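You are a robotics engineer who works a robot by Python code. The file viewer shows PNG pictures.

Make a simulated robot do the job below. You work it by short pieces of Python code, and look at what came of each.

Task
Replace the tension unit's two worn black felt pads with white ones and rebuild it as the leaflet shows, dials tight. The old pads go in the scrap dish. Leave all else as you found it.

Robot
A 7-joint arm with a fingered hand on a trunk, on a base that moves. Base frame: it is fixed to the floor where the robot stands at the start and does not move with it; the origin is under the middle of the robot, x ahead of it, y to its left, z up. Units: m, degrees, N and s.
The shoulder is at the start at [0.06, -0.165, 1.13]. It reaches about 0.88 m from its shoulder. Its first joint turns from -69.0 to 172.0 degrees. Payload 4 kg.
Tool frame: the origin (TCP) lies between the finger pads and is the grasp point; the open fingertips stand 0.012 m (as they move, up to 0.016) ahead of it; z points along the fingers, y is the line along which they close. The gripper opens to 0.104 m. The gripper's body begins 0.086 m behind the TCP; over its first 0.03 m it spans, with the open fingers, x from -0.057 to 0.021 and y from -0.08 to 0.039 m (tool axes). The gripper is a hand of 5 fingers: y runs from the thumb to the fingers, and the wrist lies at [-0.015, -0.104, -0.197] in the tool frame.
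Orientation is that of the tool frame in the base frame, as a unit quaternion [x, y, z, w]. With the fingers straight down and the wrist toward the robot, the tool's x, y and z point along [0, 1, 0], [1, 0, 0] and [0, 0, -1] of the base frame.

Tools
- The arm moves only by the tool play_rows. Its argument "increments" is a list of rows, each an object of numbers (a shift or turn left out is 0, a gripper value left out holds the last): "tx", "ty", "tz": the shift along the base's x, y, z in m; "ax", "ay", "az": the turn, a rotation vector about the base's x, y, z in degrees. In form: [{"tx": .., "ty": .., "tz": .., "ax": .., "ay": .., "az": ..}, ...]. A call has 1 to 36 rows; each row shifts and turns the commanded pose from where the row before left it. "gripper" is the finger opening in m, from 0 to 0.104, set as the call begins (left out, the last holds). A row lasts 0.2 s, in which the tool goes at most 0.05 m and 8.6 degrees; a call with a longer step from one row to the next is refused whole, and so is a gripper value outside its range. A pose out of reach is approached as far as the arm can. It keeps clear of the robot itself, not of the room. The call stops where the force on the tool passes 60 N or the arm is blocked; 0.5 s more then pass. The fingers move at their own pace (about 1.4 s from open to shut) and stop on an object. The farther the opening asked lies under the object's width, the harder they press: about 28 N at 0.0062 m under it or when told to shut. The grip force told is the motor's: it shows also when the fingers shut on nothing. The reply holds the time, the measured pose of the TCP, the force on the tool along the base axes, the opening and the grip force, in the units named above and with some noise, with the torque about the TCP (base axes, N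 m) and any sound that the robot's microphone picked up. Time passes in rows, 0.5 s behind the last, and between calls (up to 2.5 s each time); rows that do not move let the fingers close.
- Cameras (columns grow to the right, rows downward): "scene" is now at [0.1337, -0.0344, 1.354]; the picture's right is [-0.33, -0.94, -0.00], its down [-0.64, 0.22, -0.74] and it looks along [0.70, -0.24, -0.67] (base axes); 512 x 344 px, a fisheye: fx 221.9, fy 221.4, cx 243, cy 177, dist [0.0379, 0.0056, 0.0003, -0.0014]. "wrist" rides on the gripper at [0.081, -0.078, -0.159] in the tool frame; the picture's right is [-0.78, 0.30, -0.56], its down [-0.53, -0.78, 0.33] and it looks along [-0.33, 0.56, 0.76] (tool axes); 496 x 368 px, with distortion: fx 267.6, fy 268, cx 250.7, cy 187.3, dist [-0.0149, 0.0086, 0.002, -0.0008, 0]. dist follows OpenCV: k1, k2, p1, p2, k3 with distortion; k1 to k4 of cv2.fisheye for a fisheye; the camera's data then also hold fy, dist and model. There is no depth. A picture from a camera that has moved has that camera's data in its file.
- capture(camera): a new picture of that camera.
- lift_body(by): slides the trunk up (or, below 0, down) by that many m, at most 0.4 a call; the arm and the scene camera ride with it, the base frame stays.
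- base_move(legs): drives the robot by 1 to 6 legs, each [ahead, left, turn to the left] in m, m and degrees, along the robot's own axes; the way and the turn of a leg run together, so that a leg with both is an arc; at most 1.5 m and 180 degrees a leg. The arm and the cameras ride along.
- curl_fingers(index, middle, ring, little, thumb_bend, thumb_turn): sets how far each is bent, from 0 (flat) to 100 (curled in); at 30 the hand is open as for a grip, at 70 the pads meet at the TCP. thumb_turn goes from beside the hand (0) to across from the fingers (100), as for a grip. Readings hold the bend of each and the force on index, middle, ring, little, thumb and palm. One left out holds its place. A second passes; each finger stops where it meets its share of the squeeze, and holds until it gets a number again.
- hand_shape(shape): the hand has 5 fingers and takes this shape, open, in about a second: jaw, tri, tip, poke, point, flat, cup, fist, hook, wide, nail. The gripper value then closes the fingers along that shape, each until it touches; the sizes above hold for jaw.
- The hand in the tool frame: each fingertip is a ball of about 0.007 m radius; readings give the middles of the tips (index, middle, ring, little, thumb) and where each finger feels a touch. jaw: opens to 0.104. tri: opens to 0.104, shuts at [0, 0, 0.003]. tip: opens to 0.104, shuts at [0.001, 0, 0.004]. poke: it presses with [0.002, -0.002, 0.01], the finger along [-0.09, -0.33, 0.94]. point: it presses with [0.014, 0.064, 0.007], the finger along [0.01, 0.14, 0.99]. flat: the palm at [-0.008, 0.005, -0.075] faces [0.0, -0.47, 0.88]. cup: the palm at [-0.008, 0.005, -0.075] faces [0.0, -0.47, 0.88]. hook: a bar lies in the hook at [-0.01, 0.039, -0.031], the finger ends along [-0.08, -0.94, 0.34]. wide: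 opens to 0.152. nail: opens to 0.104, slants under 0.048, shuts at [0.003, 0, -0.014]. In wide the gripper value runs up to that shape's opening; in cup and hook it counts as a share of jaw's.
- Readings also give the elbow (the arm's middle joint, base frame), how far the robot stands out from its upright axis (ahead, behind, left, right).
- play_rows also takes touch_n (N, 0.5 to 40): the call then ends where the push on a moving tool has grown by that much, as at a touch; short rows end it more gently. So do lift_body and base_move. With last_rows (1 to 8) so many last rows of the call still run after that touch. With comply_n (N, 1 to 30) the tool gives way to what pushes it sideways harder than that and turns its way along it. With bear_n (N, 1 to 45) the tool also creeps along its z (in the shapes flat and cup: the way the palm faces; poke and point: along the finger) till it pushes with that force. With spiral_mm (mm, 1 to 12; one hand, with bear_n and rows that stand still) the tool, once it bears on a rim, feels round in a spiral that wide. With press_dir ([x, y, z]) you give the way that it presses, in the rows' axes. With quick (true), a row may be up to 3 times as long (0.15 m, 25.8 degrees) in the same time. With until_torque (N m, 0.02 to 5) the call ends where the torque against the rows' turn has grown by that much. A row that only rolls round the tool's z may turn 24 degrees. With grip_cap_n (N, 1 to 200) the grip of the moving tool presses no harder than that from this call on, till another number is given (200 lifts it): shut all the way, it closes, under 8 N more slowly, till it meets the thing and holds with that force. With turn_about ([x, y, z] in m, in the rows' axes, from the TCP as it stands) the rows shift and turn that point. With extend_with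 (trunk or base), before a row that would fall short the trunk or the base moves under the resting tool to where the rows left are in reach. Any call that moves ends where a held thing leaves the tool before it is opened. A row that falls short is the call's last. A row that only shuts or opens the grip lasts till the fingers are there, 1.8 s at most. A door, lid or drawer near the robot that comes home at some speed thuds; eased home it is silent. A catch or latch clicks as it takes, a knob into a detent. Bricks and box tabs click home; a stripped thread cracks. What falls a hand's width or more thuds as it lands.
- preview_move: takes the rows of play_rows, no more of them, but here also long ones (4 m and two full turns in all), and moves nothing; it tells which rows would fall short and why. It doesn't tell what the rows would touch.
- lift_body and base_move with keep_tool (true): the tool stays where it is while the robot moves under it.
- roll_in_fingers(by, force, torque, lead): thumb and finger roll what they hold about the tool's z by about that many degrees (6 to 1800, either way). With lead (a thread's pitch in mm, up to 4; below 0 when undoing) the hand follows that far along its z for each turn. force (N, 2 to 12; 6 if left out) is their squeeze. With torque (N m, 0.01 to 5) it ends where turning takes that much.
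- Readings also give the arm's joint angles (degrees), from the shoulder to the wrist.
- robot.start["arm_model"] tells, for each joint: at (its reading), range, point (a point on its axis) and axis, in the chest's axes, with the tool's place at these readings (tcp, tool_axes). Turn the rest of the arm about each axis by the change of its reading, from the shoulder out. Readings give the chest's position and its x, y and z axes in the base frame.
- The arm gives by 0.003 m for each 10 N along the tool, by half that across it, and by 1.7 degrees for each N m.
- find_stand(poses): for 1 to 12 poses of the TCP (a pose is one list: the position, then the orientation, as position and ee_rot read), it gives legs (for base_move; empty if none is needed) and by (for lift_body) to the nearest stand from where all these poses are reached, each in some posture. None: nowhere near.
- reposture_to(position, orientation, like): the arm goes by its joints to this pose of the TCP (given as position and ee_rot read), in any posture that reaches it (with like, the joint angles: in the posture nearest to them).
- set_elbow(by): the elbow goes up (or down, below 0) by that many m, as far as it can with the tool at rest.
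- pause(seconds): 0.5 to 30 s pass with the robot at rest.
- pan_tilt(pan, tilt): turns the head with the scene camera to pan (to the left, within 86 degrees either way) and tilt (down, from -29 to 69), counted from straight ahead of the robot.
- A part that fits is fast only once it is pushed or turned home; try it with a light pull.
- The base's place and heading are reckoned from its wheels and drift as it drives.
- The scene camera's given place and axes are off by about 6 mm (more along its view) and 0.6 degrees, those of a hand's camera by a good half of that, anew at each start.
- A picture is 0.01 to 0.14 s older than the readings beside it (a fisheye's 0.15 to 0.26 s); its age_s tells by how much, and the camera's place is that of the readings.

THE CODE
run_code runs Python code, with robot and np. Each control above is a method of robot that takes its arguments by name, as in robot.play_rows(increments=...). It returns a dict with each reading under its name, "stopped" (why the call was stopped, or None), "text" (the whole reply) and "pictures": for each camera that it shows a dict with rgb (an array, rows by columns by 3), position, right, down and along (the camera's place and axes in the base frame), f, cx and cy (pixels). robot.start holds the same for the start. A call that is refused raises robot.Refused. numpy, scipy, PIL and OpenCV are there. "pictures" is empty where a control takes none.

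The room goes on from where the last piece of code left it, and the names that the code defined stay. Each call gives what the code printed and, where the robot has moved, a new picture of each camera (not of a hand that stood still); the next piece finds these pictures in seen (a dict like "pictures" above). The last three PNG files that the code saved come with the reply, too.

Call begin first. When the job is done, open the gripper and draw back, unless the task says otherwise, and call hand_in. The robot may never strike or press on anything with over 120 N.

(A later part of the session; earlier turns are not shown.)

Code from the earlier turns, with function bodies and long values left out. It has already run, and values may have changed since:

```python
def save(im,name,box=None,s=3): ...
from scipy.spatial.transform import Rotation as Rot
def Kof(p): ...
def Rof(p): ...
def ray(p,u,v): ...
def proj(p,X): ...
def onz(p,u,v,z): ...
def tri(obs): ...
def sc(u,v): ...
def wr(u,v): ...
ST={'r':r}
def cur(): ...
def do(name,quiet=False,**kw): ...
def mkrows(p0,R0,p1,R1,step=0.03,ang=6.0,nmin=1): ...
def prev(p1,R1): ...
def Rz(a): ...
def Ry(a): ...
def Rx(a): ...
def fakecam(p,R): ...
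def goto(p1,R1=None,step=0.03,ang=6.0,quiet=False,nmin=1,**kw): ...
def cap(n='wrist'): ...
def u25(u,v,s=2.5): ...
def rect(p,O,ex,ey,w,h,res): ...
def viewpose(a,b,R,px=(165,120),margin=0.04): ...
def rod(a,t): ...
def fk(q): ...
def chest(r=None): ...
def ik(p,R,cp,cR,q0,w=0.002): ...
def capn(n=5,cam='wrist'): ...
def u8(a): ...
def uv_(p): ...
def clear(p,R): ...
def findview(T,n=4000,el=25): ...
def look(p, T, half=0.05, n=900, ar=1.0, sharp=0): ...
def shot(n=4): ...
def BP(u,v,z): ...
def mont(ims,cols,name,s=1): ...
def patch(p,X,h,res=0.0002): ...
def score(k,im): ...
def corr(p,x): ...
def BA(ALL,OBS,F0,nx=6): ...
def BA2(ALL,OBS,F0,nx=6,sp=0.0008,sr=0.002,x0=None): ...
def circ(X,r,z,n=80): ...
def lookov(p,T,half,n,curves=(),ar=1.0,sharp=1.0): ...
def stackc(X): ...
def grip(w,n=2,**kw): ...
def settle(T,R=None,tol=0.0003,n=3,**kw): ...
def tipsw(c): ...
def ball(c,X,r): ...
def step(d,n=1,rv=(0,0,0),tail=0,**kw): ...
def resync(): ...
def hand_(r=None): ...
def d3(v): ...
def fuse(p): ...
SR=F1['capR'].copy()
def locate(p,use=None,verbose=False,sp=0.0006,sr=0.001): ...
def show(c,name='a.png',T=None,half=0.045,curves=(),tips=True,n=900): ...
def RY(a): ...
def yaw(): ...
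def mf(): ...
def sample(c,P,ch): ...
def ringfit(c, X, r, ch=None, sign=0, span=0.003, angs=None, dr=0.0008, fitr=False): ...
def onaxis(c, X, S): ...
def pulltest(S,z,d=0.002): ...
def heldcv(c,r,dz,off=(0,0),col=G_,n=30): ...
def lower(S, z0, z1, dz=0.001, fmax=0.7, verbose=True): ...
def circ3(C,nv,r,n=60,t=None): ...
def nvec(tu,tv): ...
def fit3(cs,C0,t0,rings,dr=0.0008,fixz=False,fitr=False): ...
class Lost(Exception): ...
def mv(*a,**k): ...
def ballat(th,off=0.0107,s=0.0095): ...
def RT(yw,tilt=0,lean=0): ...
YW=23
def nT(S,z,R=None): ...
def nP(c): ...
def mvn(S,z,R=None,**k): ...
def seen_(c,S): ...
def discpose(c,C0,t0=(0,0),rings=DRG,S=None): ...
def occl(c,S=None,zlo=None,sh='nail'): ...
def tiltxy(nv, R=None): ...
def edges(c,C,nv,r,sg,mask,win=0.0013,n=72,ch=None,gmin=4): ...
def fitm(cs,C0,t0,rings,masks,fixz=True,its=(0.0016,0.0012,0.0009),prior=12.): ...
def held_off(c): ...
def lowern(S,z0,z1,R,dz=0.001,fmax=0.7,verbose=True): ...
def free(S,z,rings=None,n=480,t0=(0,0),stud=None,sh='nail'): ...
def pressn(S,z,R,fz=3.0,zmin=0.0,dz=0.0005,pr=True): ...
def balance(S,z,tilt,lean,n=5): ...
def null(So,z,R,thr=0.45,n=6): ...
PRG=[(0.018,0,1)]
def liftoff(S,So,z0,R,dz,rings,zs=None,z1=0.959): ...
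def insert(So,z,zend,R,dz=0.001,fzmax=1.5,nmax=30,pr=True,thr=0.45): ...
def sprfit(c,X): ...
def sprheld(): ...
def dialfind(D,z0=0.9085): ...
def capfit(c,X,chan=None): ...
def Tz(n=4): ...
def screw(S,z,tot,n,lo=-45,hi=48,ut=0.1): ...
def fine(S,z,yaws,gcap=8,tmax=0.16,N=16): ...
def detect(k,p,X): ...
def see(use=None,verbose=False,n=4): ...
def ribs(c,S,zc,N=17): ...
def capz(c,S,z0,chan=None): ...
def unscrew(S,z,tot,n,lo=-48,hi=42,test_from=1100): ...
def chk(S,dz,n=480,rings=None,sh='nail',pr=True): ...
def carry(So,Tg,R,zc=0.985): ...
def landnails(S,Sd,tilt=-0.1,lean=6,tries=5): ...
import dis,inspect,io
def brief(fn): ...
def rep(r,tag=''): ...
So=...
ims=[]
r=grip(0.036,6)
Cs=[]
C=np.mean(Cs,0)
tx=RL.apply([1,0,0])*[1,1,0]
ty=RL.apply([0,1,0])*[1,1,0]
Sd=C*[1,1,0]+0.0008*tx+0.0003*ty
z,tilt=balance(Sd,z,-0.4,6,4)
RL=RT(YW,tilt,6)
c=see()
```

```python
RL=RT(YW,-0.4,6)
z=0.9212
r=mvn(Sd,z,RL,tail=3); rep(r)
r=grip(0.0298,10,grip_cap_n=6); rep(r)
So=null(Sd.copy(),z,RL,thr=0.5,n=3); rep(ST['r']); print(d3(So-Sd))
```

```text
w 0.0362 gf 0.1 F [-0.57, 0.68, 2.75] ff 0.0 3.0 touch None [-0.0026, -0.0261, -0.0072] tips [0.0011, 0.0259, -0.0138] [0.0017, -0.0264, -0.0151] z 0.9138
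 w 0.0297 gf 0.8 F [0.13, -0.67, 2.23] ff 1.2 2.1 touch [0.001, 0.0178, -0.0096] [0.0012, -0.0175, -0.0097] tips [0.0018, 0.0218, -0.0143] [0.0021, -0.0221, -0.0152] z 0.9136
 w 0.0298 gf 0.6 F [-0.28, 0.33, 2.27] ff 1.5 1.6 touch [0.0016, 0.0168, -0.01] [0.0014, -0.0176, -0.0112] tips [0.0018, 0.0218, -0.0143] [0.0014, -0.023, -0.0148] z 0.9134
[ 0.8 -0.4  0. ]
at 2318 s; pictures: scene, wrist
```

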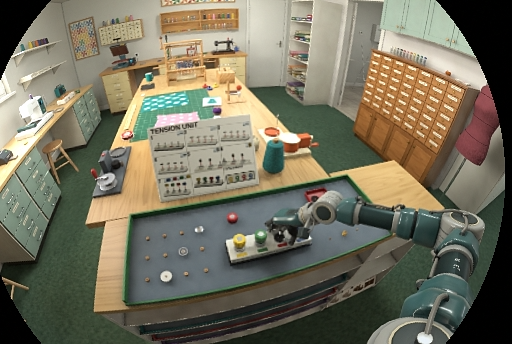

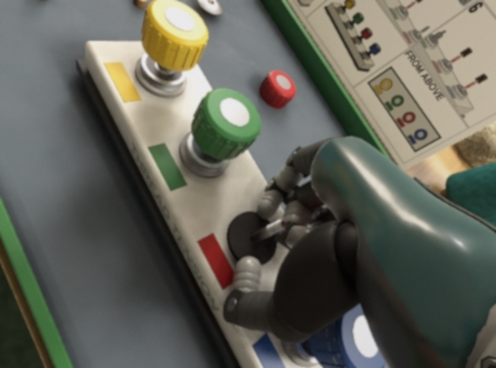

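```python
r=grip(0.034,4)
z=0.9224
r=mvn(So,z,RL,tail=3); rep(r)
c=see(); print(seen_(c,So))
r=grip(0.028,10,grip_cap_n=6); rep(r)
r=grip(0.028,3,grip_cap_n=6); rep(r)
```

```text
w 0.0341 gf 0.0 F [-0.02, -0.03, 0.04] ff 0.0 0.1 touch None None tips [0.0022, 0.0247, -0.0139] [0.0017, -0.0248, -0.0151] z 0.9151
[ -0.4   0.6 922. ]
 w 0.0288 gf 3.6 F [-0.02, 0.05, 0.99] ff 3.7 3.9 touch [-0.0005, 0.0167, -0.0093] [0.0, -0.0172, -0.0085] tips [0.0023, 0.0212, -0.0147] [0.003, -0.0217, -0.0153] z 0.9155
 w 0.0288 gf 3.6 F [-0.25, -0.3, 1.21] ff 3.6 4.1 touch [-0.0014, 0.0155, -0.0099] [0.0001, -0.0171, -0.007] tips [0.0023, 0.0212, -0.0147] [0.003, -0.0217, -0.0153] z 0.9155
at 2325 s; pictures: scene, wrist
```

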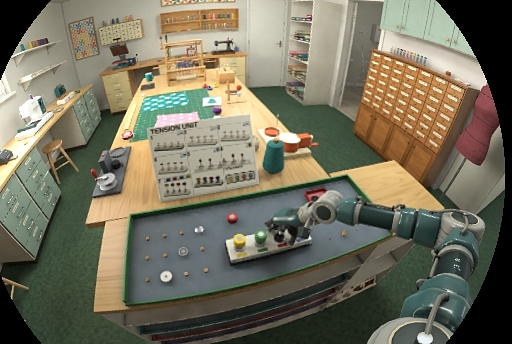

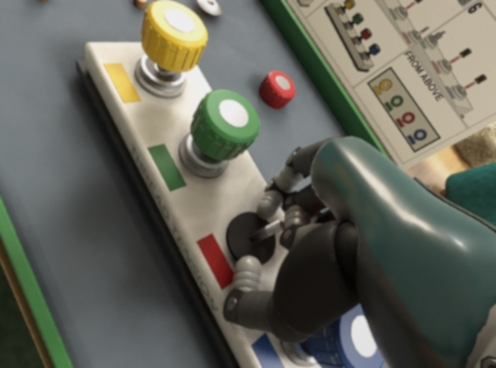

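```python
ims=[]
def liftq(So,z,z1,R,wmin,step=0.004,thr=0.7):
    while z<z1-1e-6:
        z=min(z1,z+step)
        r=mvn(So,z,R,stepl=0.001,tail=3); rep(r,round(z,4))
        f=np.array(r['mean force']); m=np.hypot(f[0],f[1])
        if r['width']<wmin or r['finger forces'][0]<0.6: print('weak'); break
        if m>thr:
            So=So+np.array([f[0],f[1],0])/m*min(0.0006,0.0003*m); print('   shift',d3(So-Sd)[:2])
    return So,z
try:
    So,z=liftq(So,z,0.938,RL,0.027)
except Lost as e: print(e)
c=chk(SR,0.002,rings=PRG)
mont(ims,1,'a.png')
```

```text
0.9264 w 0.0286 gf 2.4 F [0.01, -0.32, -0.24] ff 2.8 3.0 touch [-0.0022, 0.0171, -0.0081] [-0.002, -0.016, -0.0076] tips [0.0018, 0.0214, -0.0145] [0.003, -0.0217, -0.0153] z 0.9188
0.9304 w 0.0279 gf 1.5 F [0.18, 0.02, -0.27] ff 1.1 1.4 touch [-0.0022, 0.0178, -0.0081] [-0.0027, -0.0174, -0.0076] tips [0.0018, 0.0214, -0.0145] [0.003, -0.0217, -0.0153] z 0.9238
0.9344 w 0.0275 gf 0.4 F [-0.25, 0.36, -0.02] ff 1.1 1.1 touch [-0.0021, 0.0173, -0.0078] [-0.0014, -0.016, -0.0079] tips [0.0014, 0.0211, -0.0122] [0.003, -0.0217, -0.0153] z 0.9266
STOP: stopped in row 7: the held thing left the tool; the commanded pose is now the measured one
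  off by [ 0.3  0.2 -1.4]
stopped in row 7: the held thing left the tool; the commanded pose is now the measured one
nail [ -0.6   1.1 937.4] off [ 2.2 -3.6 -1.8] tilt xy [  1.7 -29.8] 0.21 w 0.0276 ff 0.0 0.0 0.1 F [0.01, -0.03, 0.02] touch None
at 2333 s; pictures: scene, wrist, a.png
```

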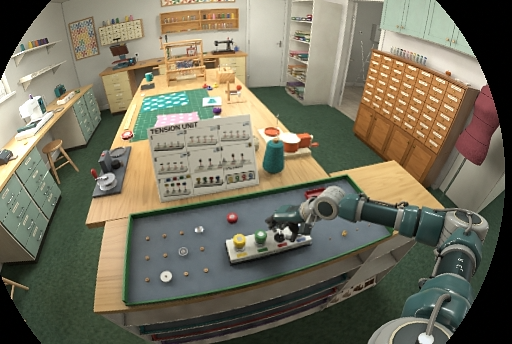

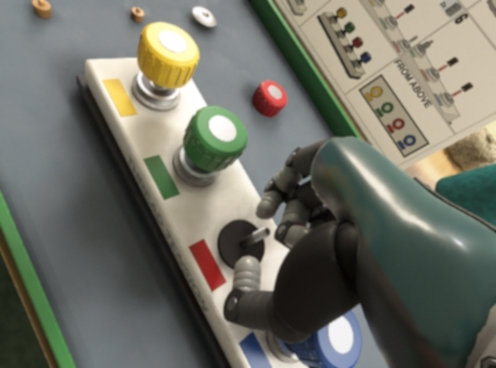

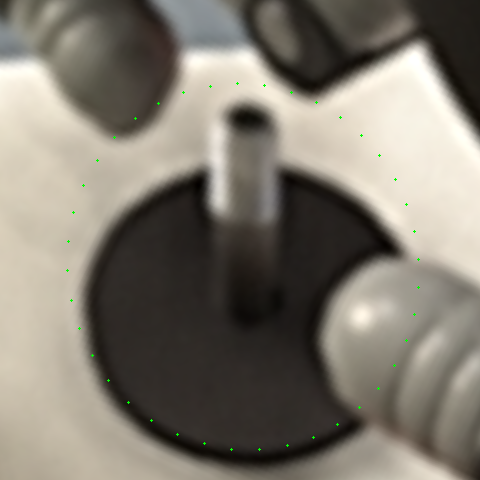

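```python
ims=[]
r=grip(0.036,6)
mvn(SR,0.934,RL,stepl=0.003)
c=free(SR,0.9244,rings=PRG,stud=SR); C=c['C']
Sd=C*[1,1,0]+0.0018*tx+0.0003*ty
for i in range(2):
    mvn(Sd,0.927,RL,stepl=0.002)
    c=see(); print(seen_(c,Sd))
z=0.9222
mvn(Sd,z,RL,stepl=0.001)
c=see(); print(seen_(c,Sd))
r=mvn(Sd,z,RL,tail=3); rep(r)
r=grip(0.022,10,grip_cap_n=6); rep(r)
r=grip(0.022,4,grip_cap_n=6); rep(r)
```

```text
free off [-1.1 -0.2 -0. ] tilt xy [ 0.4 -3.2] 0.09
[ -0.8  -0.7 927.3]
[ -0.3  -0.6 927.5]
[ -0.8  -0.4 922.5]
 w 0.0361 gf 0.2 F [-0.06, -0.24, 0.29] ff 0.0 0.0 touch None None tips [0.0021, 0.0247, -0.0137] [0.0001, -0.0252, -0.0161] z 0.9145
 w 0.0281 gf 5.3 F [0.67, 0.13, 0.86] ff 6.5 5.8 touch [-0.0008, 0.0164, -0.0075] [-0.0007, -0.0178, -0.0083] tips [0.002, 0.021, -0.014] [0.002, -0.0231, -0.0155] z 0.9145
 w 0.0281 gf 5.7 F [0.96, 0.02, 1.74] ff 6.6 5.8 touch [-0.0008, 0.0152, -0.0079] [-0.0009, -0.0172, -0.0083] tips [0.002, 0.021, -0.014] [0.002, -0.0231, -0.0155] z 0.9145
at 2345 s; pictures: scene, wrist
```

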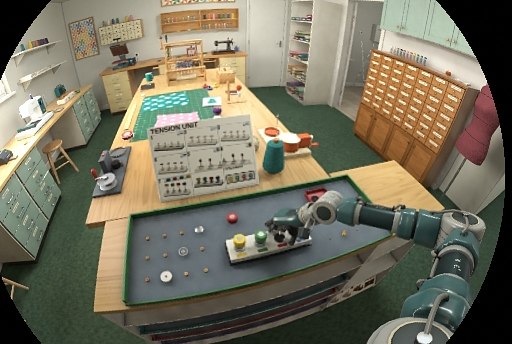

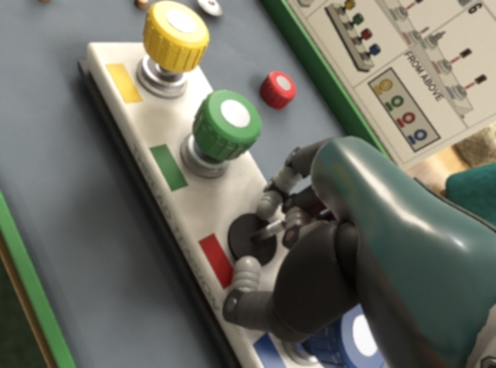

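```python
ims=[]
So=Sd.copy()
try:
  for i in range(4):
    z+=0.0007
    r=mvn(So,z,RL,tail=3); rep(r,round(z,4))
    f=np.array(r['mean force']); m=np.hypot(f[0],f[1])
    if m>0.7: So=So+np.array([f[0],f[1],0])/m*min(0.0005,0.0003*m)
  c=chk(SR,0.002,rings=PRG)
  for i in range(3):
    r=mvn(So,z,RL,tail=6); rep(r,round(z,4))
  c=chk(SR,0.002,rings=PRG)
except Lost as e: print(e)
mont(ims,2,'a.png')
```

```text
0.9229 w 0.028 gf 6.1 F [1.47, 0.06, 0.41] ff 6.4 5.0 touch [-0.0003, 0.017, -0.0081] [-0.0011, -0.0174, -0.0077] tips [0.002, 0.021, -0.014] [0.002, -0.0231, -0.0155] z 0.9147
0.9236 w 0.0281 gf 6.4 F [0.44, 0.26, 0.18] ff 5.7 5.7 touch [-0.0004, 0.0159, -0.0087] [-0.001, -0.0168, -0.007] tips [0.002, 0.021, -0.014] [0.002, -0.0231, -0.0155] z 0.915
0.9243 w 0.0281 gf 6.1 F [0.12, 0.16, -0.08] ff 5.7 5.9 touch [-0.0007, 0.0162, -0.0085] [-0.0009, -0.0171, -0.0074] tips [0.002, 0.021, -0.014] [0.002, -0.0231, -0.0155] z 0.9163
0.925 w 0.0281 gf 6.1 F [0.15, -0.21, -0.11] ff 5.7 5.7 touch [-0.0017, 0.0169, -0.0075] [-0.0008, -0.0169, -0.0073] tips [0.002, 0.021, -0.014] [0.002, -0.0231, -0.0155] z 0.917
nail [ -1.2   1.6 924.9] off [-1.  -1.2 -2.1] tilt xy [ 1.6 -5.2] 0.08 w 0.0281 ff 5.7 0.1 5.8 F [-0.22, -0.16, 0.24] touch [[-0.0011, 0.0151, -0.0077], [-0.0004, -0.0175, -0.0072]]
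0.925 w 0.0281 gf 6.3 F [-0.09, 0.44, -0.02] ff 5.8 5.8 touch [-0.001, 0.0156, -0.0079] [-0.0012, -0.0166, -0.0068] tips [0.002, 0.021, -0.014] [0.002, -0.0231, -0.0155] z 0.917
0.925 w 0.0281 gf 6.2 F [0.06, -0.17, -0.02] ff 5.7 5.8 touch [-0.0018, 0.0165, -0.0079] [-0.0009, -0.0165, -0.0063] tips [0.002, 0.021, -0.014] [0.002, -0.0231, -0.0155] z 0.917
0.925 w 0.0281 gf 6.1 F [-0.31, 0.18, 0.14] ff 5.6 5.4 touch [-0.0003, 0.0154, -0.0082] [-0.0007, -0.0169, -0.0077] tips [0.002, 0.021, -0.014] [0.002, -0.0231, -0.0155] z 0.917
nail [ -1.4   1.4 925.2] off [-0.6 -1.1 -2.1] tilt xy [ 2.  -4.8] 0.07 w 0.0281 ff 5.5 0.0 5.6 F [-0.26, -0.06, -0.29] touch [[-0.0004, 0.0165, -0.0091], [0.0002, -0.0172, -0.0077]]
at 2354 s; pictures: scene, wrist, a.png
```

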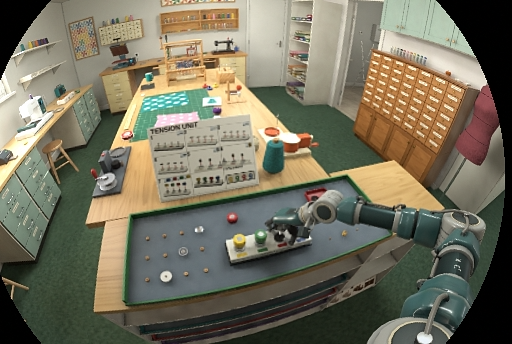

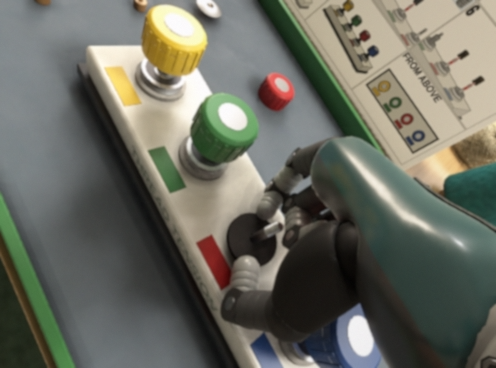

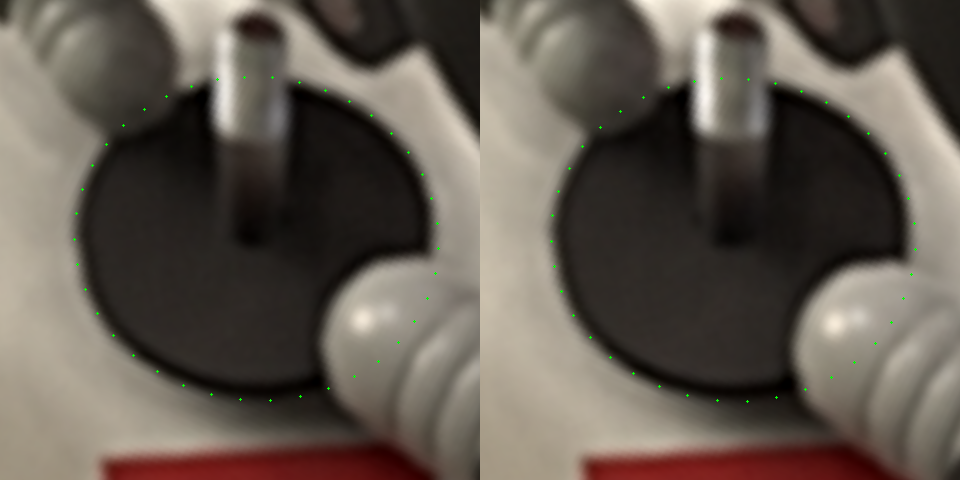

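```python
ims=[]
try:
    for zz in (0.934,0.943,0.952,0.961):
        So,z=liftq(So,z,zz,RL,0.0262,step=0.003,thr=0.55)
        c=chk(SR,0.002,rings=PRG)
        if z<zz-1e-5: break
except Lost as e: print(e)
mont(ims,2,'a.png')
```

```text
0.928 w 0.0276 gf 6.3 F [0.11, 0.19, 0.11] ff 6.3 6.2 touch [-0.002, 0.0162, -0.0077] [-0.0008, -0.0169, -0.0082] tips [0.002, 0.021, -0.014] [0.0027, -0.0227, -0.0154] z 0.9204
0.931 w 0.0274 gf 6.2 F [-0.16, 0.24, 0.16] ff 5.9 5.8 touch [-0.002, 0.0152, -0.0086] [-0.0014, -0.0176, -0.0077] tips [0.0017, 0.02, -0.0145] [0.0027, -0.0227, -0.0154] z 0.9247
0.934 w 0.0262 gf 5.8 F [0.22, -0.03, -0.18] ff 5.8 4.4 touch [-0.0025, 0.0162, -0.0076] [-0.0001, -0.0174, -0.0068] tips [0.0017, 0.02, -0.0145] [0.0039, -0.0215, -0.015] z 0.9281
nail [ -1.4   1.6 935.3] off [-0.7 -1.6 -2.1] tilt xy [ 2.6 -5. ] 0.1 w 0.0262 ff 5.8 0.1 4.5 F [1.25, -0.47, -0.39] touch [[-0.0024, 0.0158, -0.0075], [0.0, -0.0167, -0.0064]]
0.937 w 0.0261 gf 5.8 F [0.5, -0.35, -0.42] ff 5.2 4.9 touch [-0.0017, 0.0163, -0.0074] [-0.0001, -0.0168, -0.007] tips [0.0017, 0.02, -0.0145] [0.0039, -0.0215, -0.015] z 0.9286
weak
nail [ -1.1   1.7 936.7] off [-0.6 -1.7 -2.1] tilt xy [ 2.6 -5.2] 0.1 w 0.0261 ff 5.1 0.0 5.0 F [-0.08, 0.5, 0.02] touch [[-0.0024, 0.0163, -0.0083], [0.0005, -0.0168, -0.0065]]
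at 2360 s; pictures: scene, wrist, a.png
```

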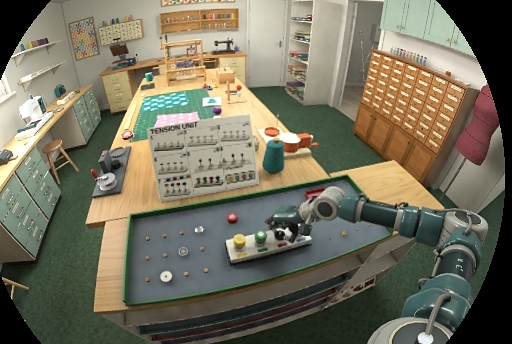

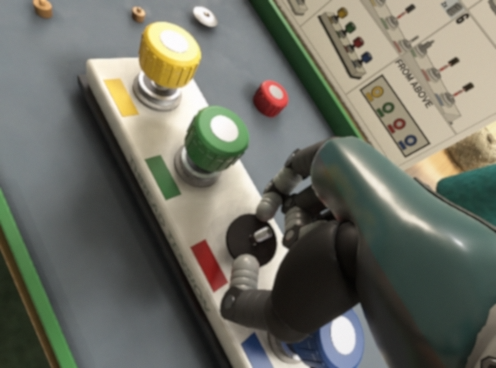

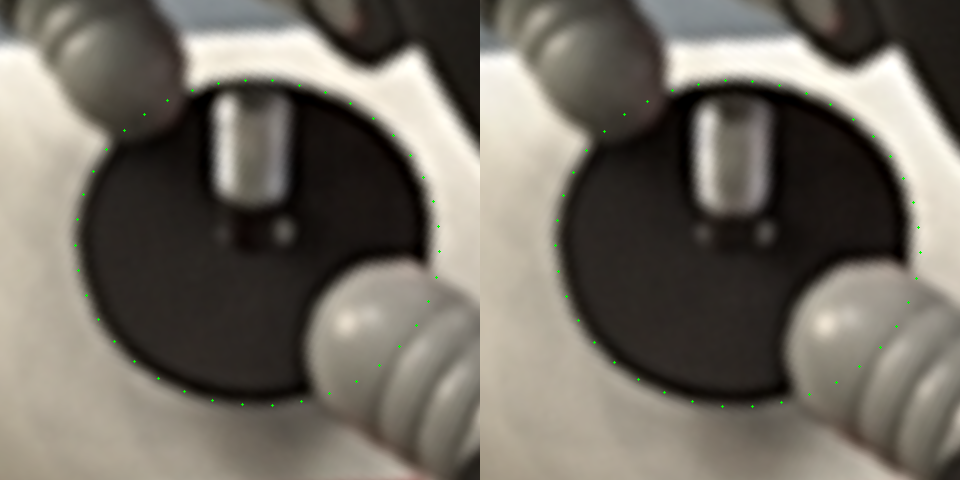

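```python
ims=[]
try:
    for zz in (0.943,0.949,0.955,0.961):
        So,z=liftq(So,z,zz,RL,0.0245,step=0.003,thr=0.55)
        c=chk(SR,0.002,rings=PRG)
        if z<zz-1e-5: break
except Lost as e: print(e)
mont(ims,2,'a.png')
```

```text
0.94 w 0.0255 gf 6.2 F [0.19, -0.27, 0.1] ff 6.3 6.0 touch [-0.0006, 0.0162, -0.0068] [-0.0002, -0.0167, -0.0081] tips [0.0018, 0.0205, -0.0126] [0.0033, -0.0218, -0.0147] z 0.9341
STOP: stopped in row 6: the held thing left the tool; the commanded pose is now the measured one
  off by [0.8 1.5 2.6]
stopped in row 6: the held thing left the tool; the commanded pose is now the measured one
Traceback (most recent call last):
  File "code145", line 8, in <module>
    mont(ims,2,'a.png')
    ~~~~^^^^^^^^^^^^^^^
  File "code19", line 18, in mont
    h,w=ims[0].shape[:2]; rows=-(-len(ims)//cols); M=np.zeros((rows*h,cols*w,3),np.uint8)
        ~~~^^^
IndexError: list index out of range
at 2364 s; pictures: scene, wrist
```

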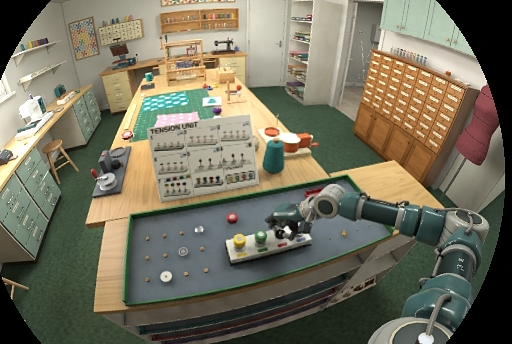

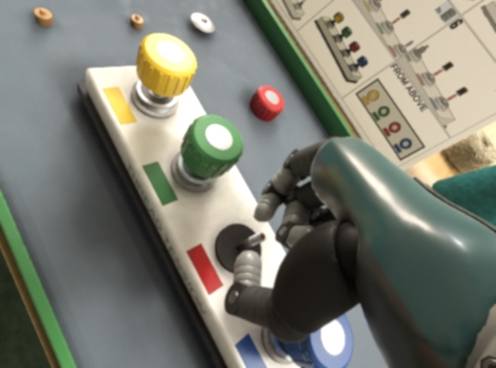

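```python
r=grip(0.040,6)
am=robot.start['arm_model']
print([ (j['range']) for j in (am['joints'] if 'joints' in am else am)] if not isinstance(am,str) else am)
brief(mv)
import types
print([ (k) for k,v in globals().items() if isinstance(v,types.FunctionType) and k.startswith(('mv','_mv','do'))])
print(ST['r']['text'])
```

```text
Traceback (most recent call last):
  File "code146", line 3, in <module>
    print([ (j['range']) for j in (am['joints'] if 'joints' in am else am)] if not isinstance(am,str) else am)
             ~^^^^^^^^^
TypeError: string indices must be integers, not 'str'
at 2365 s; pictures: scene, wrist
```

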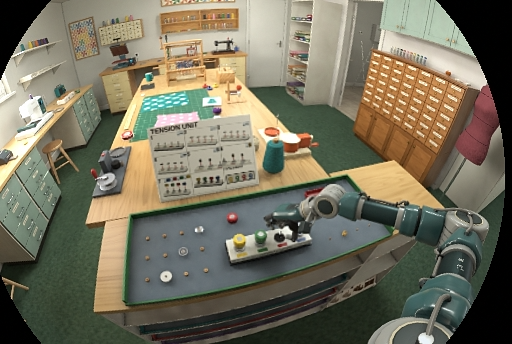

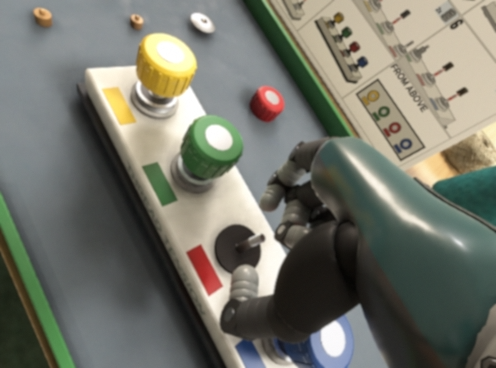

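```python
print(am)
import types
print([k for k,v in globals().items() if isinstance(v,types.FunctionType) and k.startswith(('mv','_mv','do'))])
brief(mv)
def track(S,R,zs,**k):
    for zz in zs:
        r=mvn(S,zz,R,**k)
        T=nT(S,zz,R)
        q=Rot.from_quat(r['ee_rot'])
        print(round(zz,4),'err',d3(np.array(r['position'])-T),'rot',np.degrees((q*R.inv()).as_rotvec()).round(1),r['joint angles'],r['chest position'][2])
mvn(So,0.930,RL,stepl=0.003)
track(So,RL,np.arange(0.933,0.962,0.003),stepl=0.001,tail=3)
```

```text
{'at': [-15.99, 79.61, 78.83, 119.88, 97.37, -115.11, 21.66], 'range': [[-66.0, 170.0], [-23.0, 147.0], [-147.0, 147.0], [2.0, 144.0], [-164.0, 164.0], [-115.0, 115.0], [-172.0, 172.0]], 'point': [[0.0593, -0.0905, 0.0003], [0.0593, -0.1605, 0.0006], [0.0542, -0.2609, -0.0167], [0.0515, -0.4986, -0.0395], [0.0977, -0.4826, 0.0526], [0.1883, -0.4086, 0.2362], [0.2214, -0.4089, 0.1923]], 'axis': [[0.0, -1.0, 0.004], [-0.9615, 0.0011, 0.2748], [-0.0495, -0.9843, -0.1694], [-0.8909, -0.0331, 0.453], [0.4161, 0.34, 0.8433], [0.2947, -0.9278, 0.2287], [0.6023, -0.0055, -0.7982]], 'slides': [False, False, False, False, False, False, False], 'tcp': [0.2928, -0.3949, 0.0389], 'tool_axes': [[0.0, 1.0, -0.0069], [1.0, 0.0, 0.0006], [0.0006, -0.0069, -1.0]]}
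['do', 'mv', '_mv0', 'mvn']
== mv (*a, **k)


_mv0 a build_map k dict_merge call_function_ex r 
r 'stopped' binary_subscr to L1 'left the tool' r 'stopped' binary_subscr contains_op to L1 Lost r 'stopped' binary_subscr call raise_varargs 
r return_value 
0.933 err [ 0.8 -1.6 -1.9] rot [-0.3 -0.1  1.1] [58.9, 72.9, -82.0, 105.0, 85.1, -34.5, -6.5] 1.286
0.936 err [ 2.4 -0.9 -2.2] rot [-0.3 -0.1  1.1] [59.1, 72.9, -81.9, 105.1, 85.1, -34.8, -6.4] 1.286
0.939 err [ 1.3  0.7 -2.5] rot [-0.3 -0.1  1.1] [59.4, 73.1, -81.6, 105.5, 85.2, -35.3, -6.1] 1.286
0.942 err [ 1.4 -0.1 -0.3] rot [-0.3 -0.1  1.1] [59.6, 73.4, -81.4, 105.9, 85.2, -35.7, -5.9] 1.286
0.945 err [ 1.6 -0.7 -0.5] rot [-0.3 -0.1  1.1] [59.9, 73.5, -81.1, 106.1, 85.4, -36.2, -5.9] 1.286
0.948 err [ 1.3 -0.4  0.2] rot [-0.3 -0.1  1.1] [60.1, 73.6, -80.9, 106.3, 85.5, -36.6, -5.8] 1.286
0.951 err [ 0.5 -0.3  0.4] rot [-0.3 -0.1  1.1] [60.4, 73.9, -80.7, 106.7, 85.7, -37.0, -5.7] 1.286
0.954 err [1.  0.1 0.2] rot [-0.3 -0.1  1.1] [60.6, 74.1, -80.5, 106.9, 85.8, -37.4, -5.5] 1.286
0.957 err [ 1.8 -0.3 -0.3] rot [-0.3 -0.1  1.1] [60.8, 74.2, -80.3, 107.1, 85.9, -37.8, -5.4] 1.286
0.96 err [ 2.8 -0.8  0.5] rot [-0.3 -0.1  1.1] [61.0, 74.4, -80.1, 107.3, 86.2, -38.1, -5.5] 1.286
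at 2382 s; pictures: scene, wrist
```

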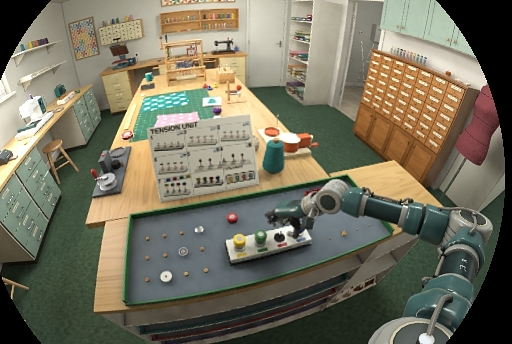

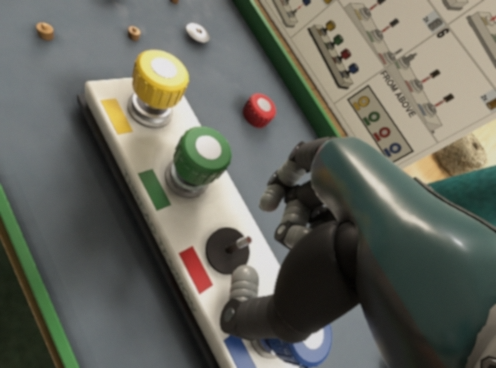

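```python
ims=[]
r=grip(0.036,4)
mvn(SR,0.945,RL,stepl=0.004); c=see()
mvn(SR,0.934,RL,stepl=0.003)
c=free(SR,0.9244,rings=PRG,stud=SR); C=c['C']
Sd=C*[1,1,0]+0.0018*tx+0.0008*ty
for i in range(2):
    mvn(Sd,0.927,RL,stepl=0.002)
    c=see(); print(seen_(c,Sd))
z=0.9218
mvn(Sd,z,RL,stepl=0.001)
c=see(); print(seen_(c,Sd))
r=mvn(Sd,z,RL,tail=3); rep(r)
r=grip(0.022,10,grip_cap_n=5); rep(r)
So=Sd.copy()
for i in range(4):
    z+=0.0007
    r=mvn(So,z,RL,tail=3); rep(r,round(z,4))
    f=np.array(r['mean force']); m=np.hypot(f[0],f[1])
    if m>0.6: So=So+np.array([f[0],f[1],0])/m*min(0.0006,0.0003*m)
c=chk(SR,0.002,rings=PRG)
mont(ims,2,'a.png')
```

```text
free off [-0.7  0.3 -0. ] tilt xy [ 0.8 -3. ] 0.1
[  0.4  -0.1 927. ]
[  0.5  -0.2 927. ]
[ -0.4  -0.8 922.8]
 w 0.0349 gf 0.1 F [-0.17, -0.03, 0.39] ff 0.1 0.0 touch None None tips [0.0022, 0.025, -0.0133] [0.0019, -0.0242, -0.0153] z 0.9139
 w 0.0286 gf 5.4 F [-0.17, 0.01, 0.82] ff 5.0 5.1 touch [-0.0009, 0.0159, -0.0088] [-0.0008, -0.0174, -0.0086] tips [0.0025, 0.0212, -0.0141] [0.002, -0.0228, -0.0151] z 0.9144
0.9225 w 0.0285 gf 5.0 F [-0.4, -0.23, 0.11] ff 4.3 4.4 touch [-0.0005, 0.0165, -0.0087] [-0.0014, -0.0169, -0.007] tips [0.0025, 0.0212, -0.0141] [0.002, -0.0228, -0.0151] z 0.9147
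0.9232 w 0.0284 gf 4.8 F [-0.62, 0.58, 0.01] ff 4.1 4.8 touch [-0.0012, 0.0159, -0.008] [-0.0011, -0.0167, -0.0066] tips [0.0025, 0.0212, -0.0141] [0.0028, -0.0223, -0.0146] z 0.9174
0.9239 w 0.028 gf 5.0 F [0.14, 0.04, 0.46] ff 4.2 3.9 touch [-0.0001, 0.0156, -0.0077] [-0.0008, -0.0169, -0.0065] tips [0.0025, 0.0212, -0.0141] [0.0028, -0.0223, -0.0146] z 0.9179
0.9246 w 0.0279 gf 4.9 F [-0.6, 0.03, 0.08] ff 4.1 4.1 touch [-0.0018, 0.0159, -0.0071] [-0.001, -0.0167, -0.0065] tips [0.0025, 0.0212, -0.0141] [0.0024, -0.0236, -0.0147] z 0.9175
nail [ -0.8   1.8 924.6] off [-0.9 -1.3 -2.1] tilt xy [ 4.3 -4. ] 0.1 w 0.0278 ff 4.1 0.0 4.1 F [-0.72, 0.03, 0.31] touch [[-0.0012, 0.0164, -0.0084], [-0.0022, -0.0178, -0.0071]]
at 2399 s; pictures: scene, wrist, a.png
```

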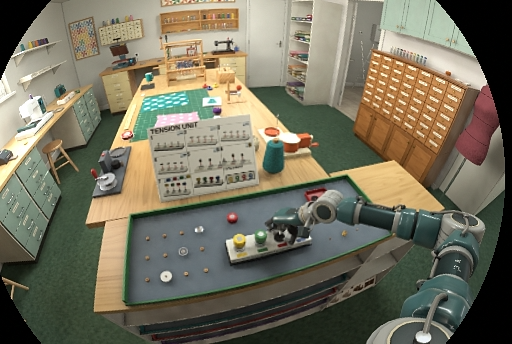

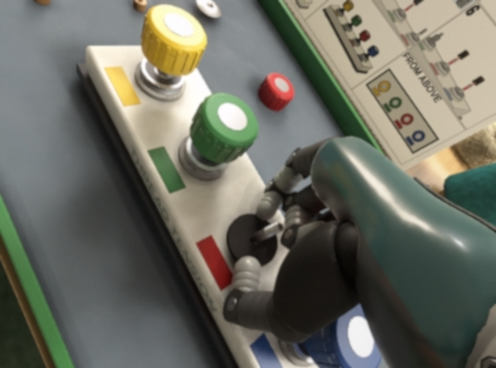

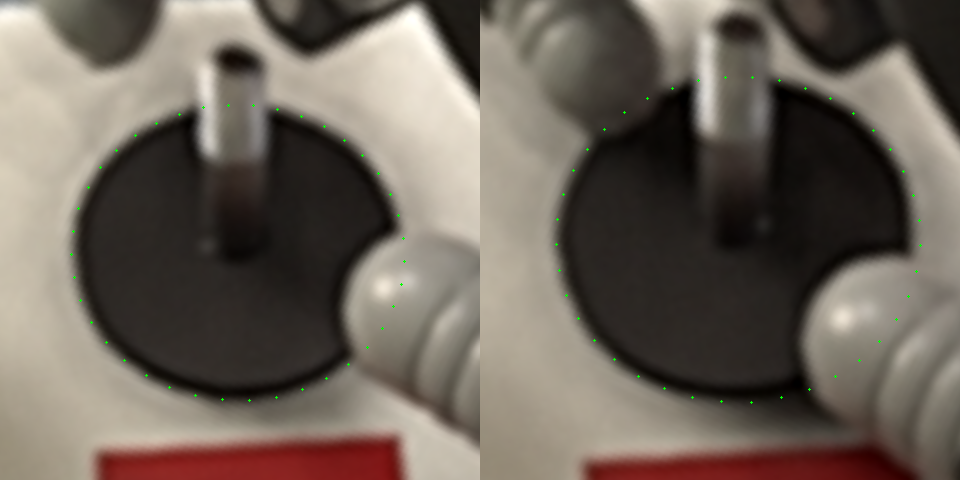

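```python
ims=[]
try:
    So=So+np.array([-0.0002,0,0])
    r=mvn(So,0.9665,RL,stepl=0.006,tail=2); rep(r); z=0.9665
    c=chk(SR,0.002,rings=PRG)
    mont(ims,1,'a.png')
except Lost as e: print(e)
```

```text
w 0.0274 gf 5.1 F [-0.22, -0.4, 0.44] ff 4.3 4.1 touch [-0.0019, 0.0158, -0.0085] [-0.0019, -0.0171, -0.007] tips [0.0025, 0.0212, -0.0141] [0.0024, -0.0236, -0.0147] z 0.9601
nail [ -1.4   2.2 966.8] off [-1.1 -1.4 -2.1] tilt xy [ 4.9 -3.7] 0.09 w 0.0274 ff 4.3 0.0 4.2 F [0.05, 0.3, -0.09] touch [[-0.0015, 0.0159, -0.0082], [-0.0023, -0.0168, -0.0067]]
at 2401 s; pictures: scene, wrist, a.png
```

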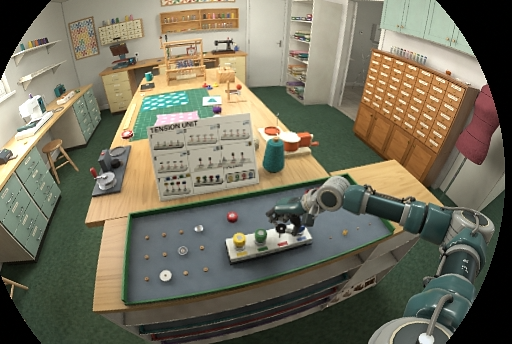

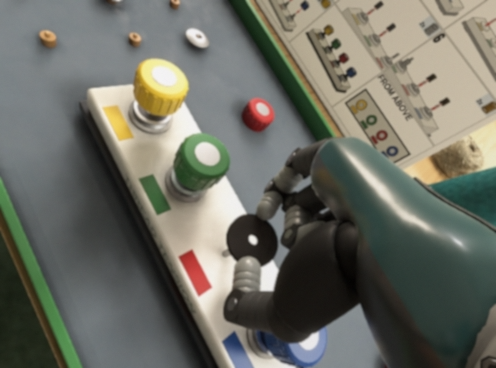

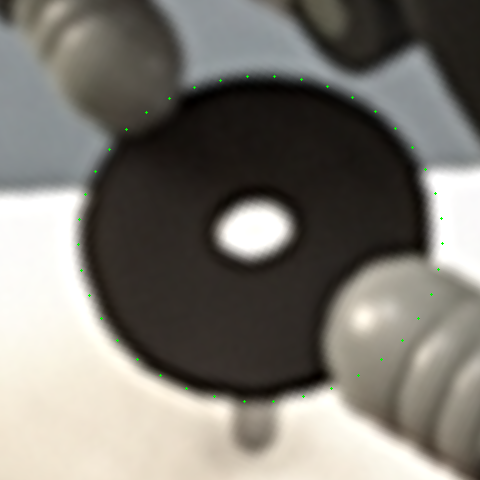

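```python
ims=[]
RDs=RT(-22,-0.6,5)
try:
    r=mvn(So,0.998,RL,stepl=0.008,tail=0)
    r=mvn(BP(0.70,-0.30,0),0.998,RT(5,-0.6,5.5),stepl=0.012,ang=3,tail=0); rep(r)
    r=mvn(BP(0.773,-0.495,0),0.975,RDs,stepl=0.015,ang=3,tail=2); rep(r)
except Lost as e: print(e)
```

```text
w 0.0274 gf 5.2 F None ff 4.2 4.3 touch [-0.0016, 0.0161, -0.008] [-0.0014, -0.0171, -0.0073] tips [0.0025, 0.0212, -0.0141] [0.0024, -0.0236, -0.0147] z 0.9892
 w 0.0274 gf 5.2 F [-0.17, -0.52, 0.15] ff 4.2 4.2 touch [-0.0018, 0.0168, -0.0081] [-0.0029, -0.0164, -0.0068] tips [0.0025, 0.0212, -0.0141] [0.0024, -0.0236, -0.0147] z 0.9676
at 2408 s; pictures: scene, wrist
```

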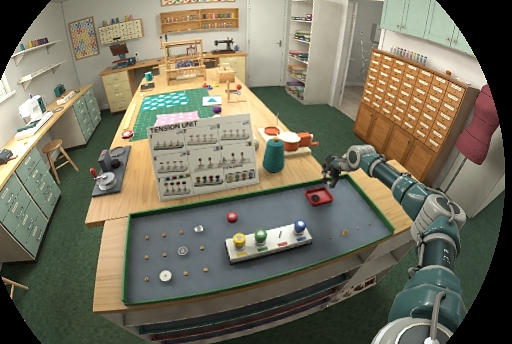

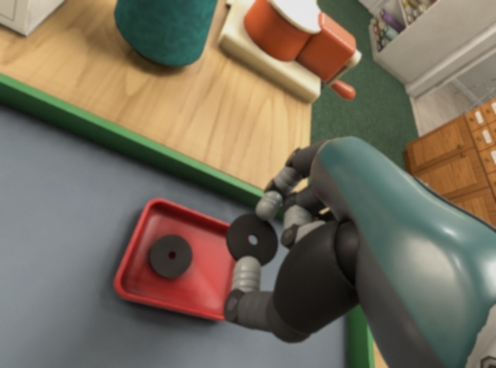

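```python
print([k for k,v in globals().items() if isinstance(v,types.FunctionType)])
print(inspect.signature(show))
c=see(); print(c['nlm'],c['err'])
from PIL import Image
im=Image.fromarray(np.clip(c['rgb'],0,255).astype(np.uint8)).crop((90,170,330,350)).resize((960,720),Image.BICUBIC); im.save('a.png')
s=robot.capture(camera='scene')['pictures']['scene']
Image.fromarray(s['rgb']).crop((290,160,360,220)).resize((840,720),Image.BICUBIC).save('b.png')
```

```text
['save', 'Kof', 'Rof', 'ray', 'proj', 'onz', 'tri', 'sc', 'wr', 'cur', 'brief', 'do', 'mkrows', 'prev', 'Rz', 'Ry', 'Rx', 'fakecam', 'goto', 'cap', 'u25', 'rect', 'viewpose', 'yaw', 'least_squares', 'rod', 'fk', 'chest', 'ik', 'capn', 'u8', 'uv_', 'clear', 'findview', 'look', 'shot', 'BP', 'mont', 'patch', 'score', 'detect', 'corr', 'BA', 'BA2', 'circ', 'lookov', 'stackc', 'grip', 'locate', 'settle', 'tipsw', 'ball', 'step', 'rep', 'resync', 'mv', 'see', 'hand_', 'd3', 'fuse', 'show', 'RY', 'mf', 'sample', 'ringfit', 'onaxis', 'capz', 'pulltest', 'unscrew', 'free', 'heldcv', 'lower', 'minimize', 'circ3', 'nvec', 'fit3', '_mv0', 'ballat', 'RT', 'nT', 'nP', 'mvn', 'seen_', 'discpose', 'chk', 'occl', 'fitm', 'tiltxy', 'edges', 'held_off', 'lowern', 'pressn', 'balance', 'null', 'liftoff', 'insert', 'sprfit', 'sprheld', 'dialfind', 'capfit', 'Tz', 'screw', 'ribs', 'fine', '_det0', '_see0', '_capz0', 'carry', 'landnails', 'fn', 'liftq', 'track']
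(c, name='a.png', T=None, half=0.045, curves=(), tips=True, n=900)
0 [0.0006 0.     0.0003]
at 2408 s; pictures: scene, wrist, a.png, b.png
```

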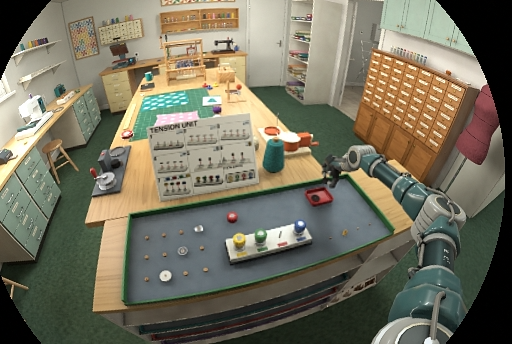

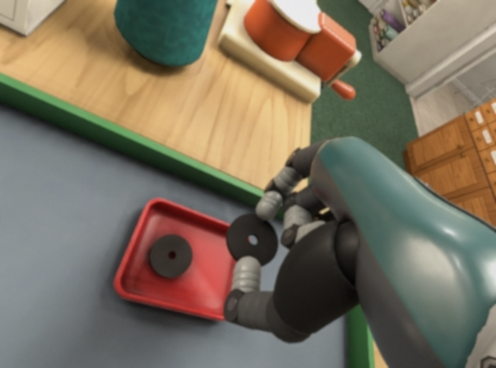

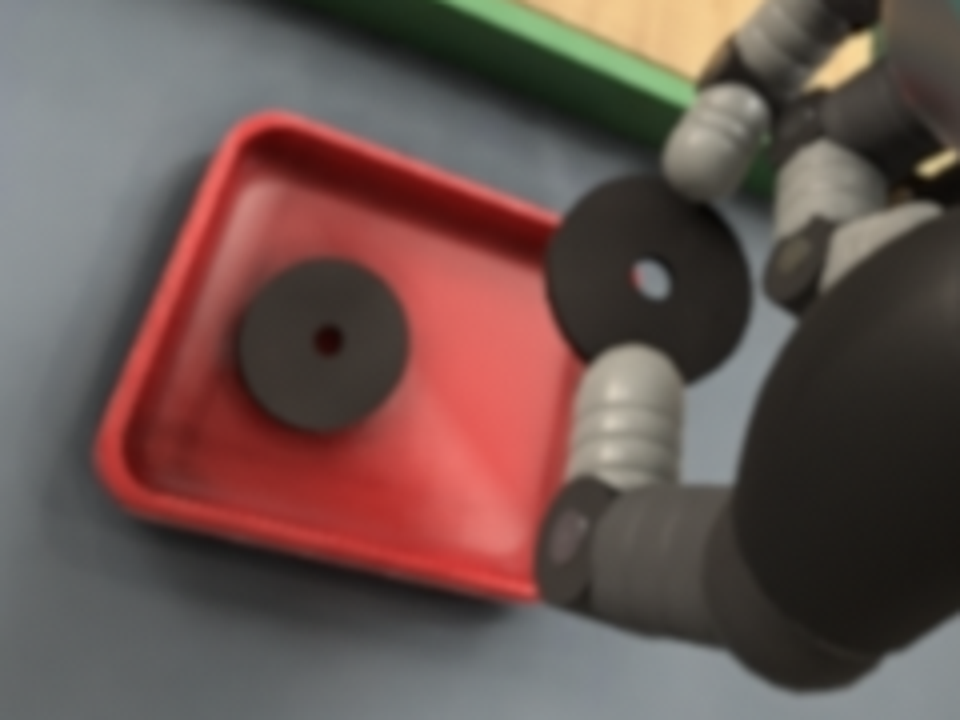

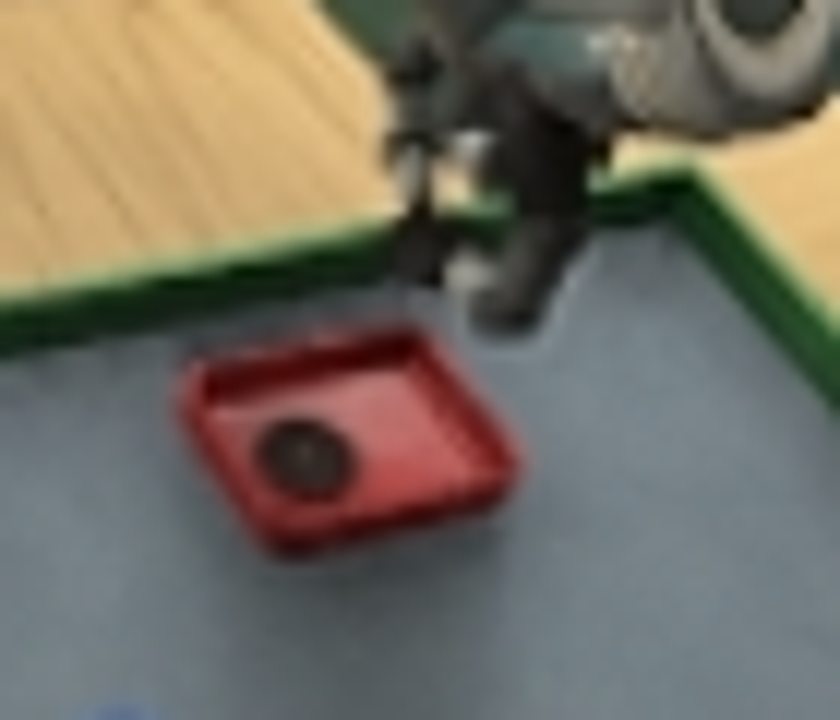

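```python
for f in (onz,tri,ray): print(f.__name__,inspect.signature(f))
wp={'farL':(262,112),'nearL':(103,478),'pad':(326,345),'nearmid':(530,597),'farmid':(552,215)}
sp={'farL':(180,375),'nearL':(275,545),'pad':(305,458),'nearR':(522,470),'farR':(415,325)}
wp={k:(90+(x+.5)/4-.5,170+(y+.5)/4-.5) for k,(x,y) in wp.items()}
sp={k:(290+(x+.5)/12-.5,160+(y+.5)/12-.5) for k,(x,y) in sp.items()}
brief(onz);brief(tri)
```

```text
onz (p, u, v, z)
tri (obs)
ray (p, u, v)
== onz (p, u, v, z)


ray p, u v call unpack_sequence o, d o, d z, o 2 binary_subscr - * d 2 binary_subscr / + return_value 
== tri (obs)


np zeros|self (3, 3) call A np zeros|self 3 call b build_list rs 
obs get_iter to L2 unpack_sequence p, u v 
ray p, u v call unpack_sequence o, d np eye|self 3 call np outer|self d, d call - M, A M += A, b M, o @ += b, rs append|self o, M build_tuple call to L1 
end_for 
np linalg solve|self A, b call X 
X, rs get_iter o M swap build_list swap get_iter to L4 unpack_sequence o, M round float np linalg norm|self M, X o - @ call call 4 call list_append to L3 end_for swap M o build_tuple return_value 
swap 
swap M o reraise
at 2408 s; pictures: none, as the robot has not moved
```

```python
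for k in ('farL','nearL','pad'):
    X,e=tri([(c,*wp[k]),(s,*sp[k])]); print(k,d3(X),e)
for k in wp: print('w',k,d3(onz(c,*wp[k],0.892 if k=='pad' else 0.906)))
for k in sp: print('s',k,d3(onz(s,*sp[k],0.892 if k=='pad' else 0.906)))
```

```text
farL [ 814.5 -433.3  896.1] [0.0042, 0.0042]
nearL [ 735.8 -430.   895.5] [0.0045, 0.0045]
pad [ 771.2 -461.9  891.5] [0.0049, 0.0049]
w farL [ 806.5 -435.   906. ]
w nearL [ 731.8 -432.8  906. ]
w pad [ 767.9 -465.5  892. ]
w nearmid [ 728.6 -516.9  906. ]
w farmid [ 807.7 -503.8  906. ]
s farL [ 809.9 -425.1  906. ]
s nearL [ 730.8 -419.9  906. ]
s pad [ 774.1 -457.9  892. ]
s nearR [ 735.9 -518.2  906. ]
s farR [ 809.2 -518.6  906. ]
at 2408 s; pictures: none, as the robot has not moved
```

```python
ims=[]
c=chk(None,0.002,rings=PRG,pr=False); ho=held_off(c); print(d3(ho))
Tg=BP(0.774,-0.496,0)-ho
try:
    r=mvn(Tg,0.915,RDs,stepl=0.008,tail=2); rep(r)
    c=see()
    print(d3(nP(c)+ho))
    im=Image.fromarray(np.clip(c['rgb'],0,255).astype(np.uint8)).crop((110,150,350,330)).resize((960,720),Image.BICUBIC); im.save('a.png')
except Lost as e: print(e)
```

```text
[-0.4 -0.1  0. ]
 w 0.0279 gf 5.2 F [0.28, 0.22, -0.09] ff 4.7 4.5 touch [-0.0017, 0.017, -0.0082] [-0.0016, -0.0171, -0.0071] tips [0.0025, 0.0212, -0.0141] [0.0024, -0.0218, -0.0148] z 0.9092
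[ 774.3 -495.3  915.7]
at 2412 s; pictures: scene, wrist, a.png
```

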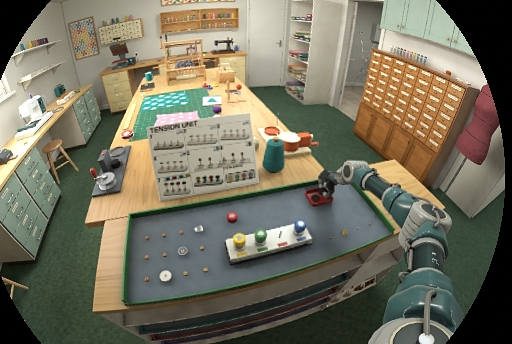

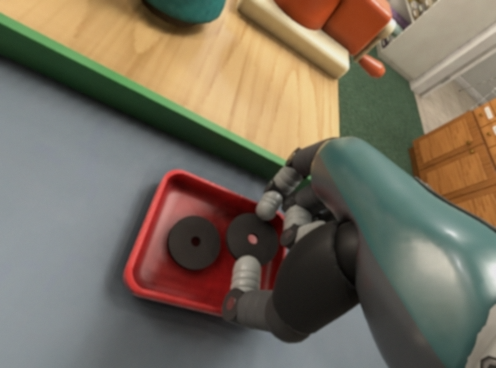

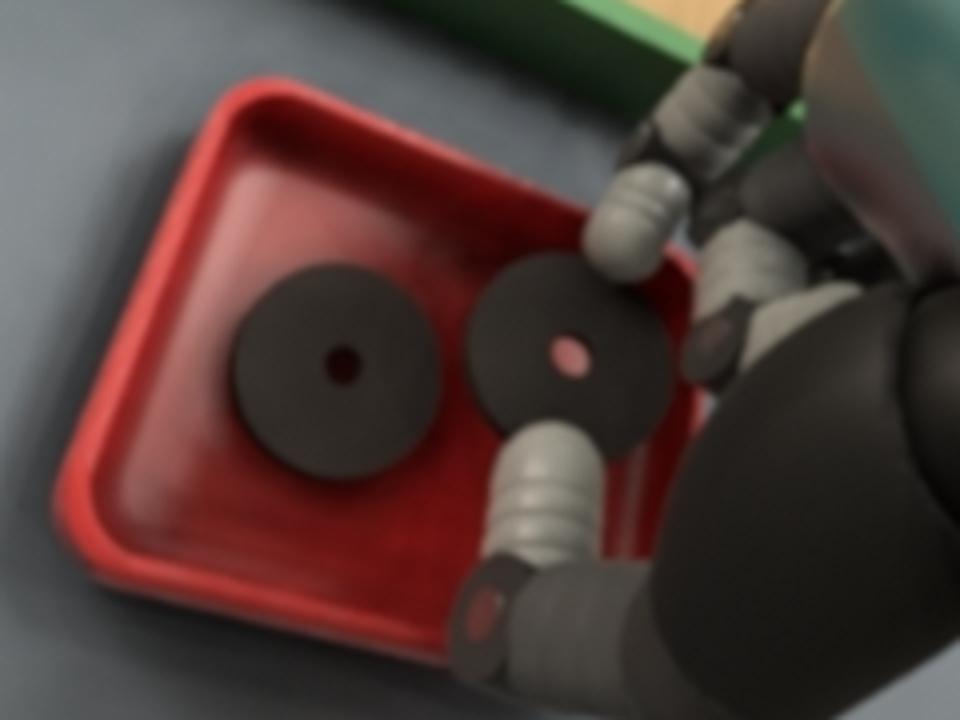

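```python
p1=onz(c,110+340/4-.4,150+367/4-.4,0.892); print('pad1',d3(p1))
print('right wall',d3(onz(c,110+690/4,150+400/4,0.90)),'corner',d3(onz(c,110+680/4,150+255/4,0.90)))
Tg=BP(0.774,-0.498,0)-ho
r=mvn(Tg,0.9055,RDs,stepl=0.002,tail=3,touch_n=1.2); rep(r)
r=grip(0.036,5); rep(r)
r=mvn(Tg,0.96,RDs,stepl=0.008,tail=2)
c=see()
im=Image.fromarray(np.clip(c['rgb'],0,255).astype(np.uint8)).crop((90,160,330,340)).resize((960,720),Image.BICUBIC); im.save('a.png')
```

```text
pad1 [ 768.7 -466.1  892. ]
right wall [ 781.1 -532.1  900. ] corner [ 809.9 -526.2  900. ]
 w 0.0279 gf 5.3 F [-0.22, -0.16, 0.11] ff 4.6 4.5 touch [-0.0017, 0.0174, -0.0077] [-0.001, -0.0174, -0.0069] tips [0.0025, 0.0212, -0.0141] [0.0024, -0.0218, -0.0148] z 0.8983
 w 0.0349 gf 0.1 F [0.14, 0.14, 0.19] ff 0.1 0.0 touch None None tips [0.0022, 0.0241, -0.013] [0.0005, -0.0261, -0.0151] z 0.8982
at 2418 s; pictures: scene, wrist, a.png
```

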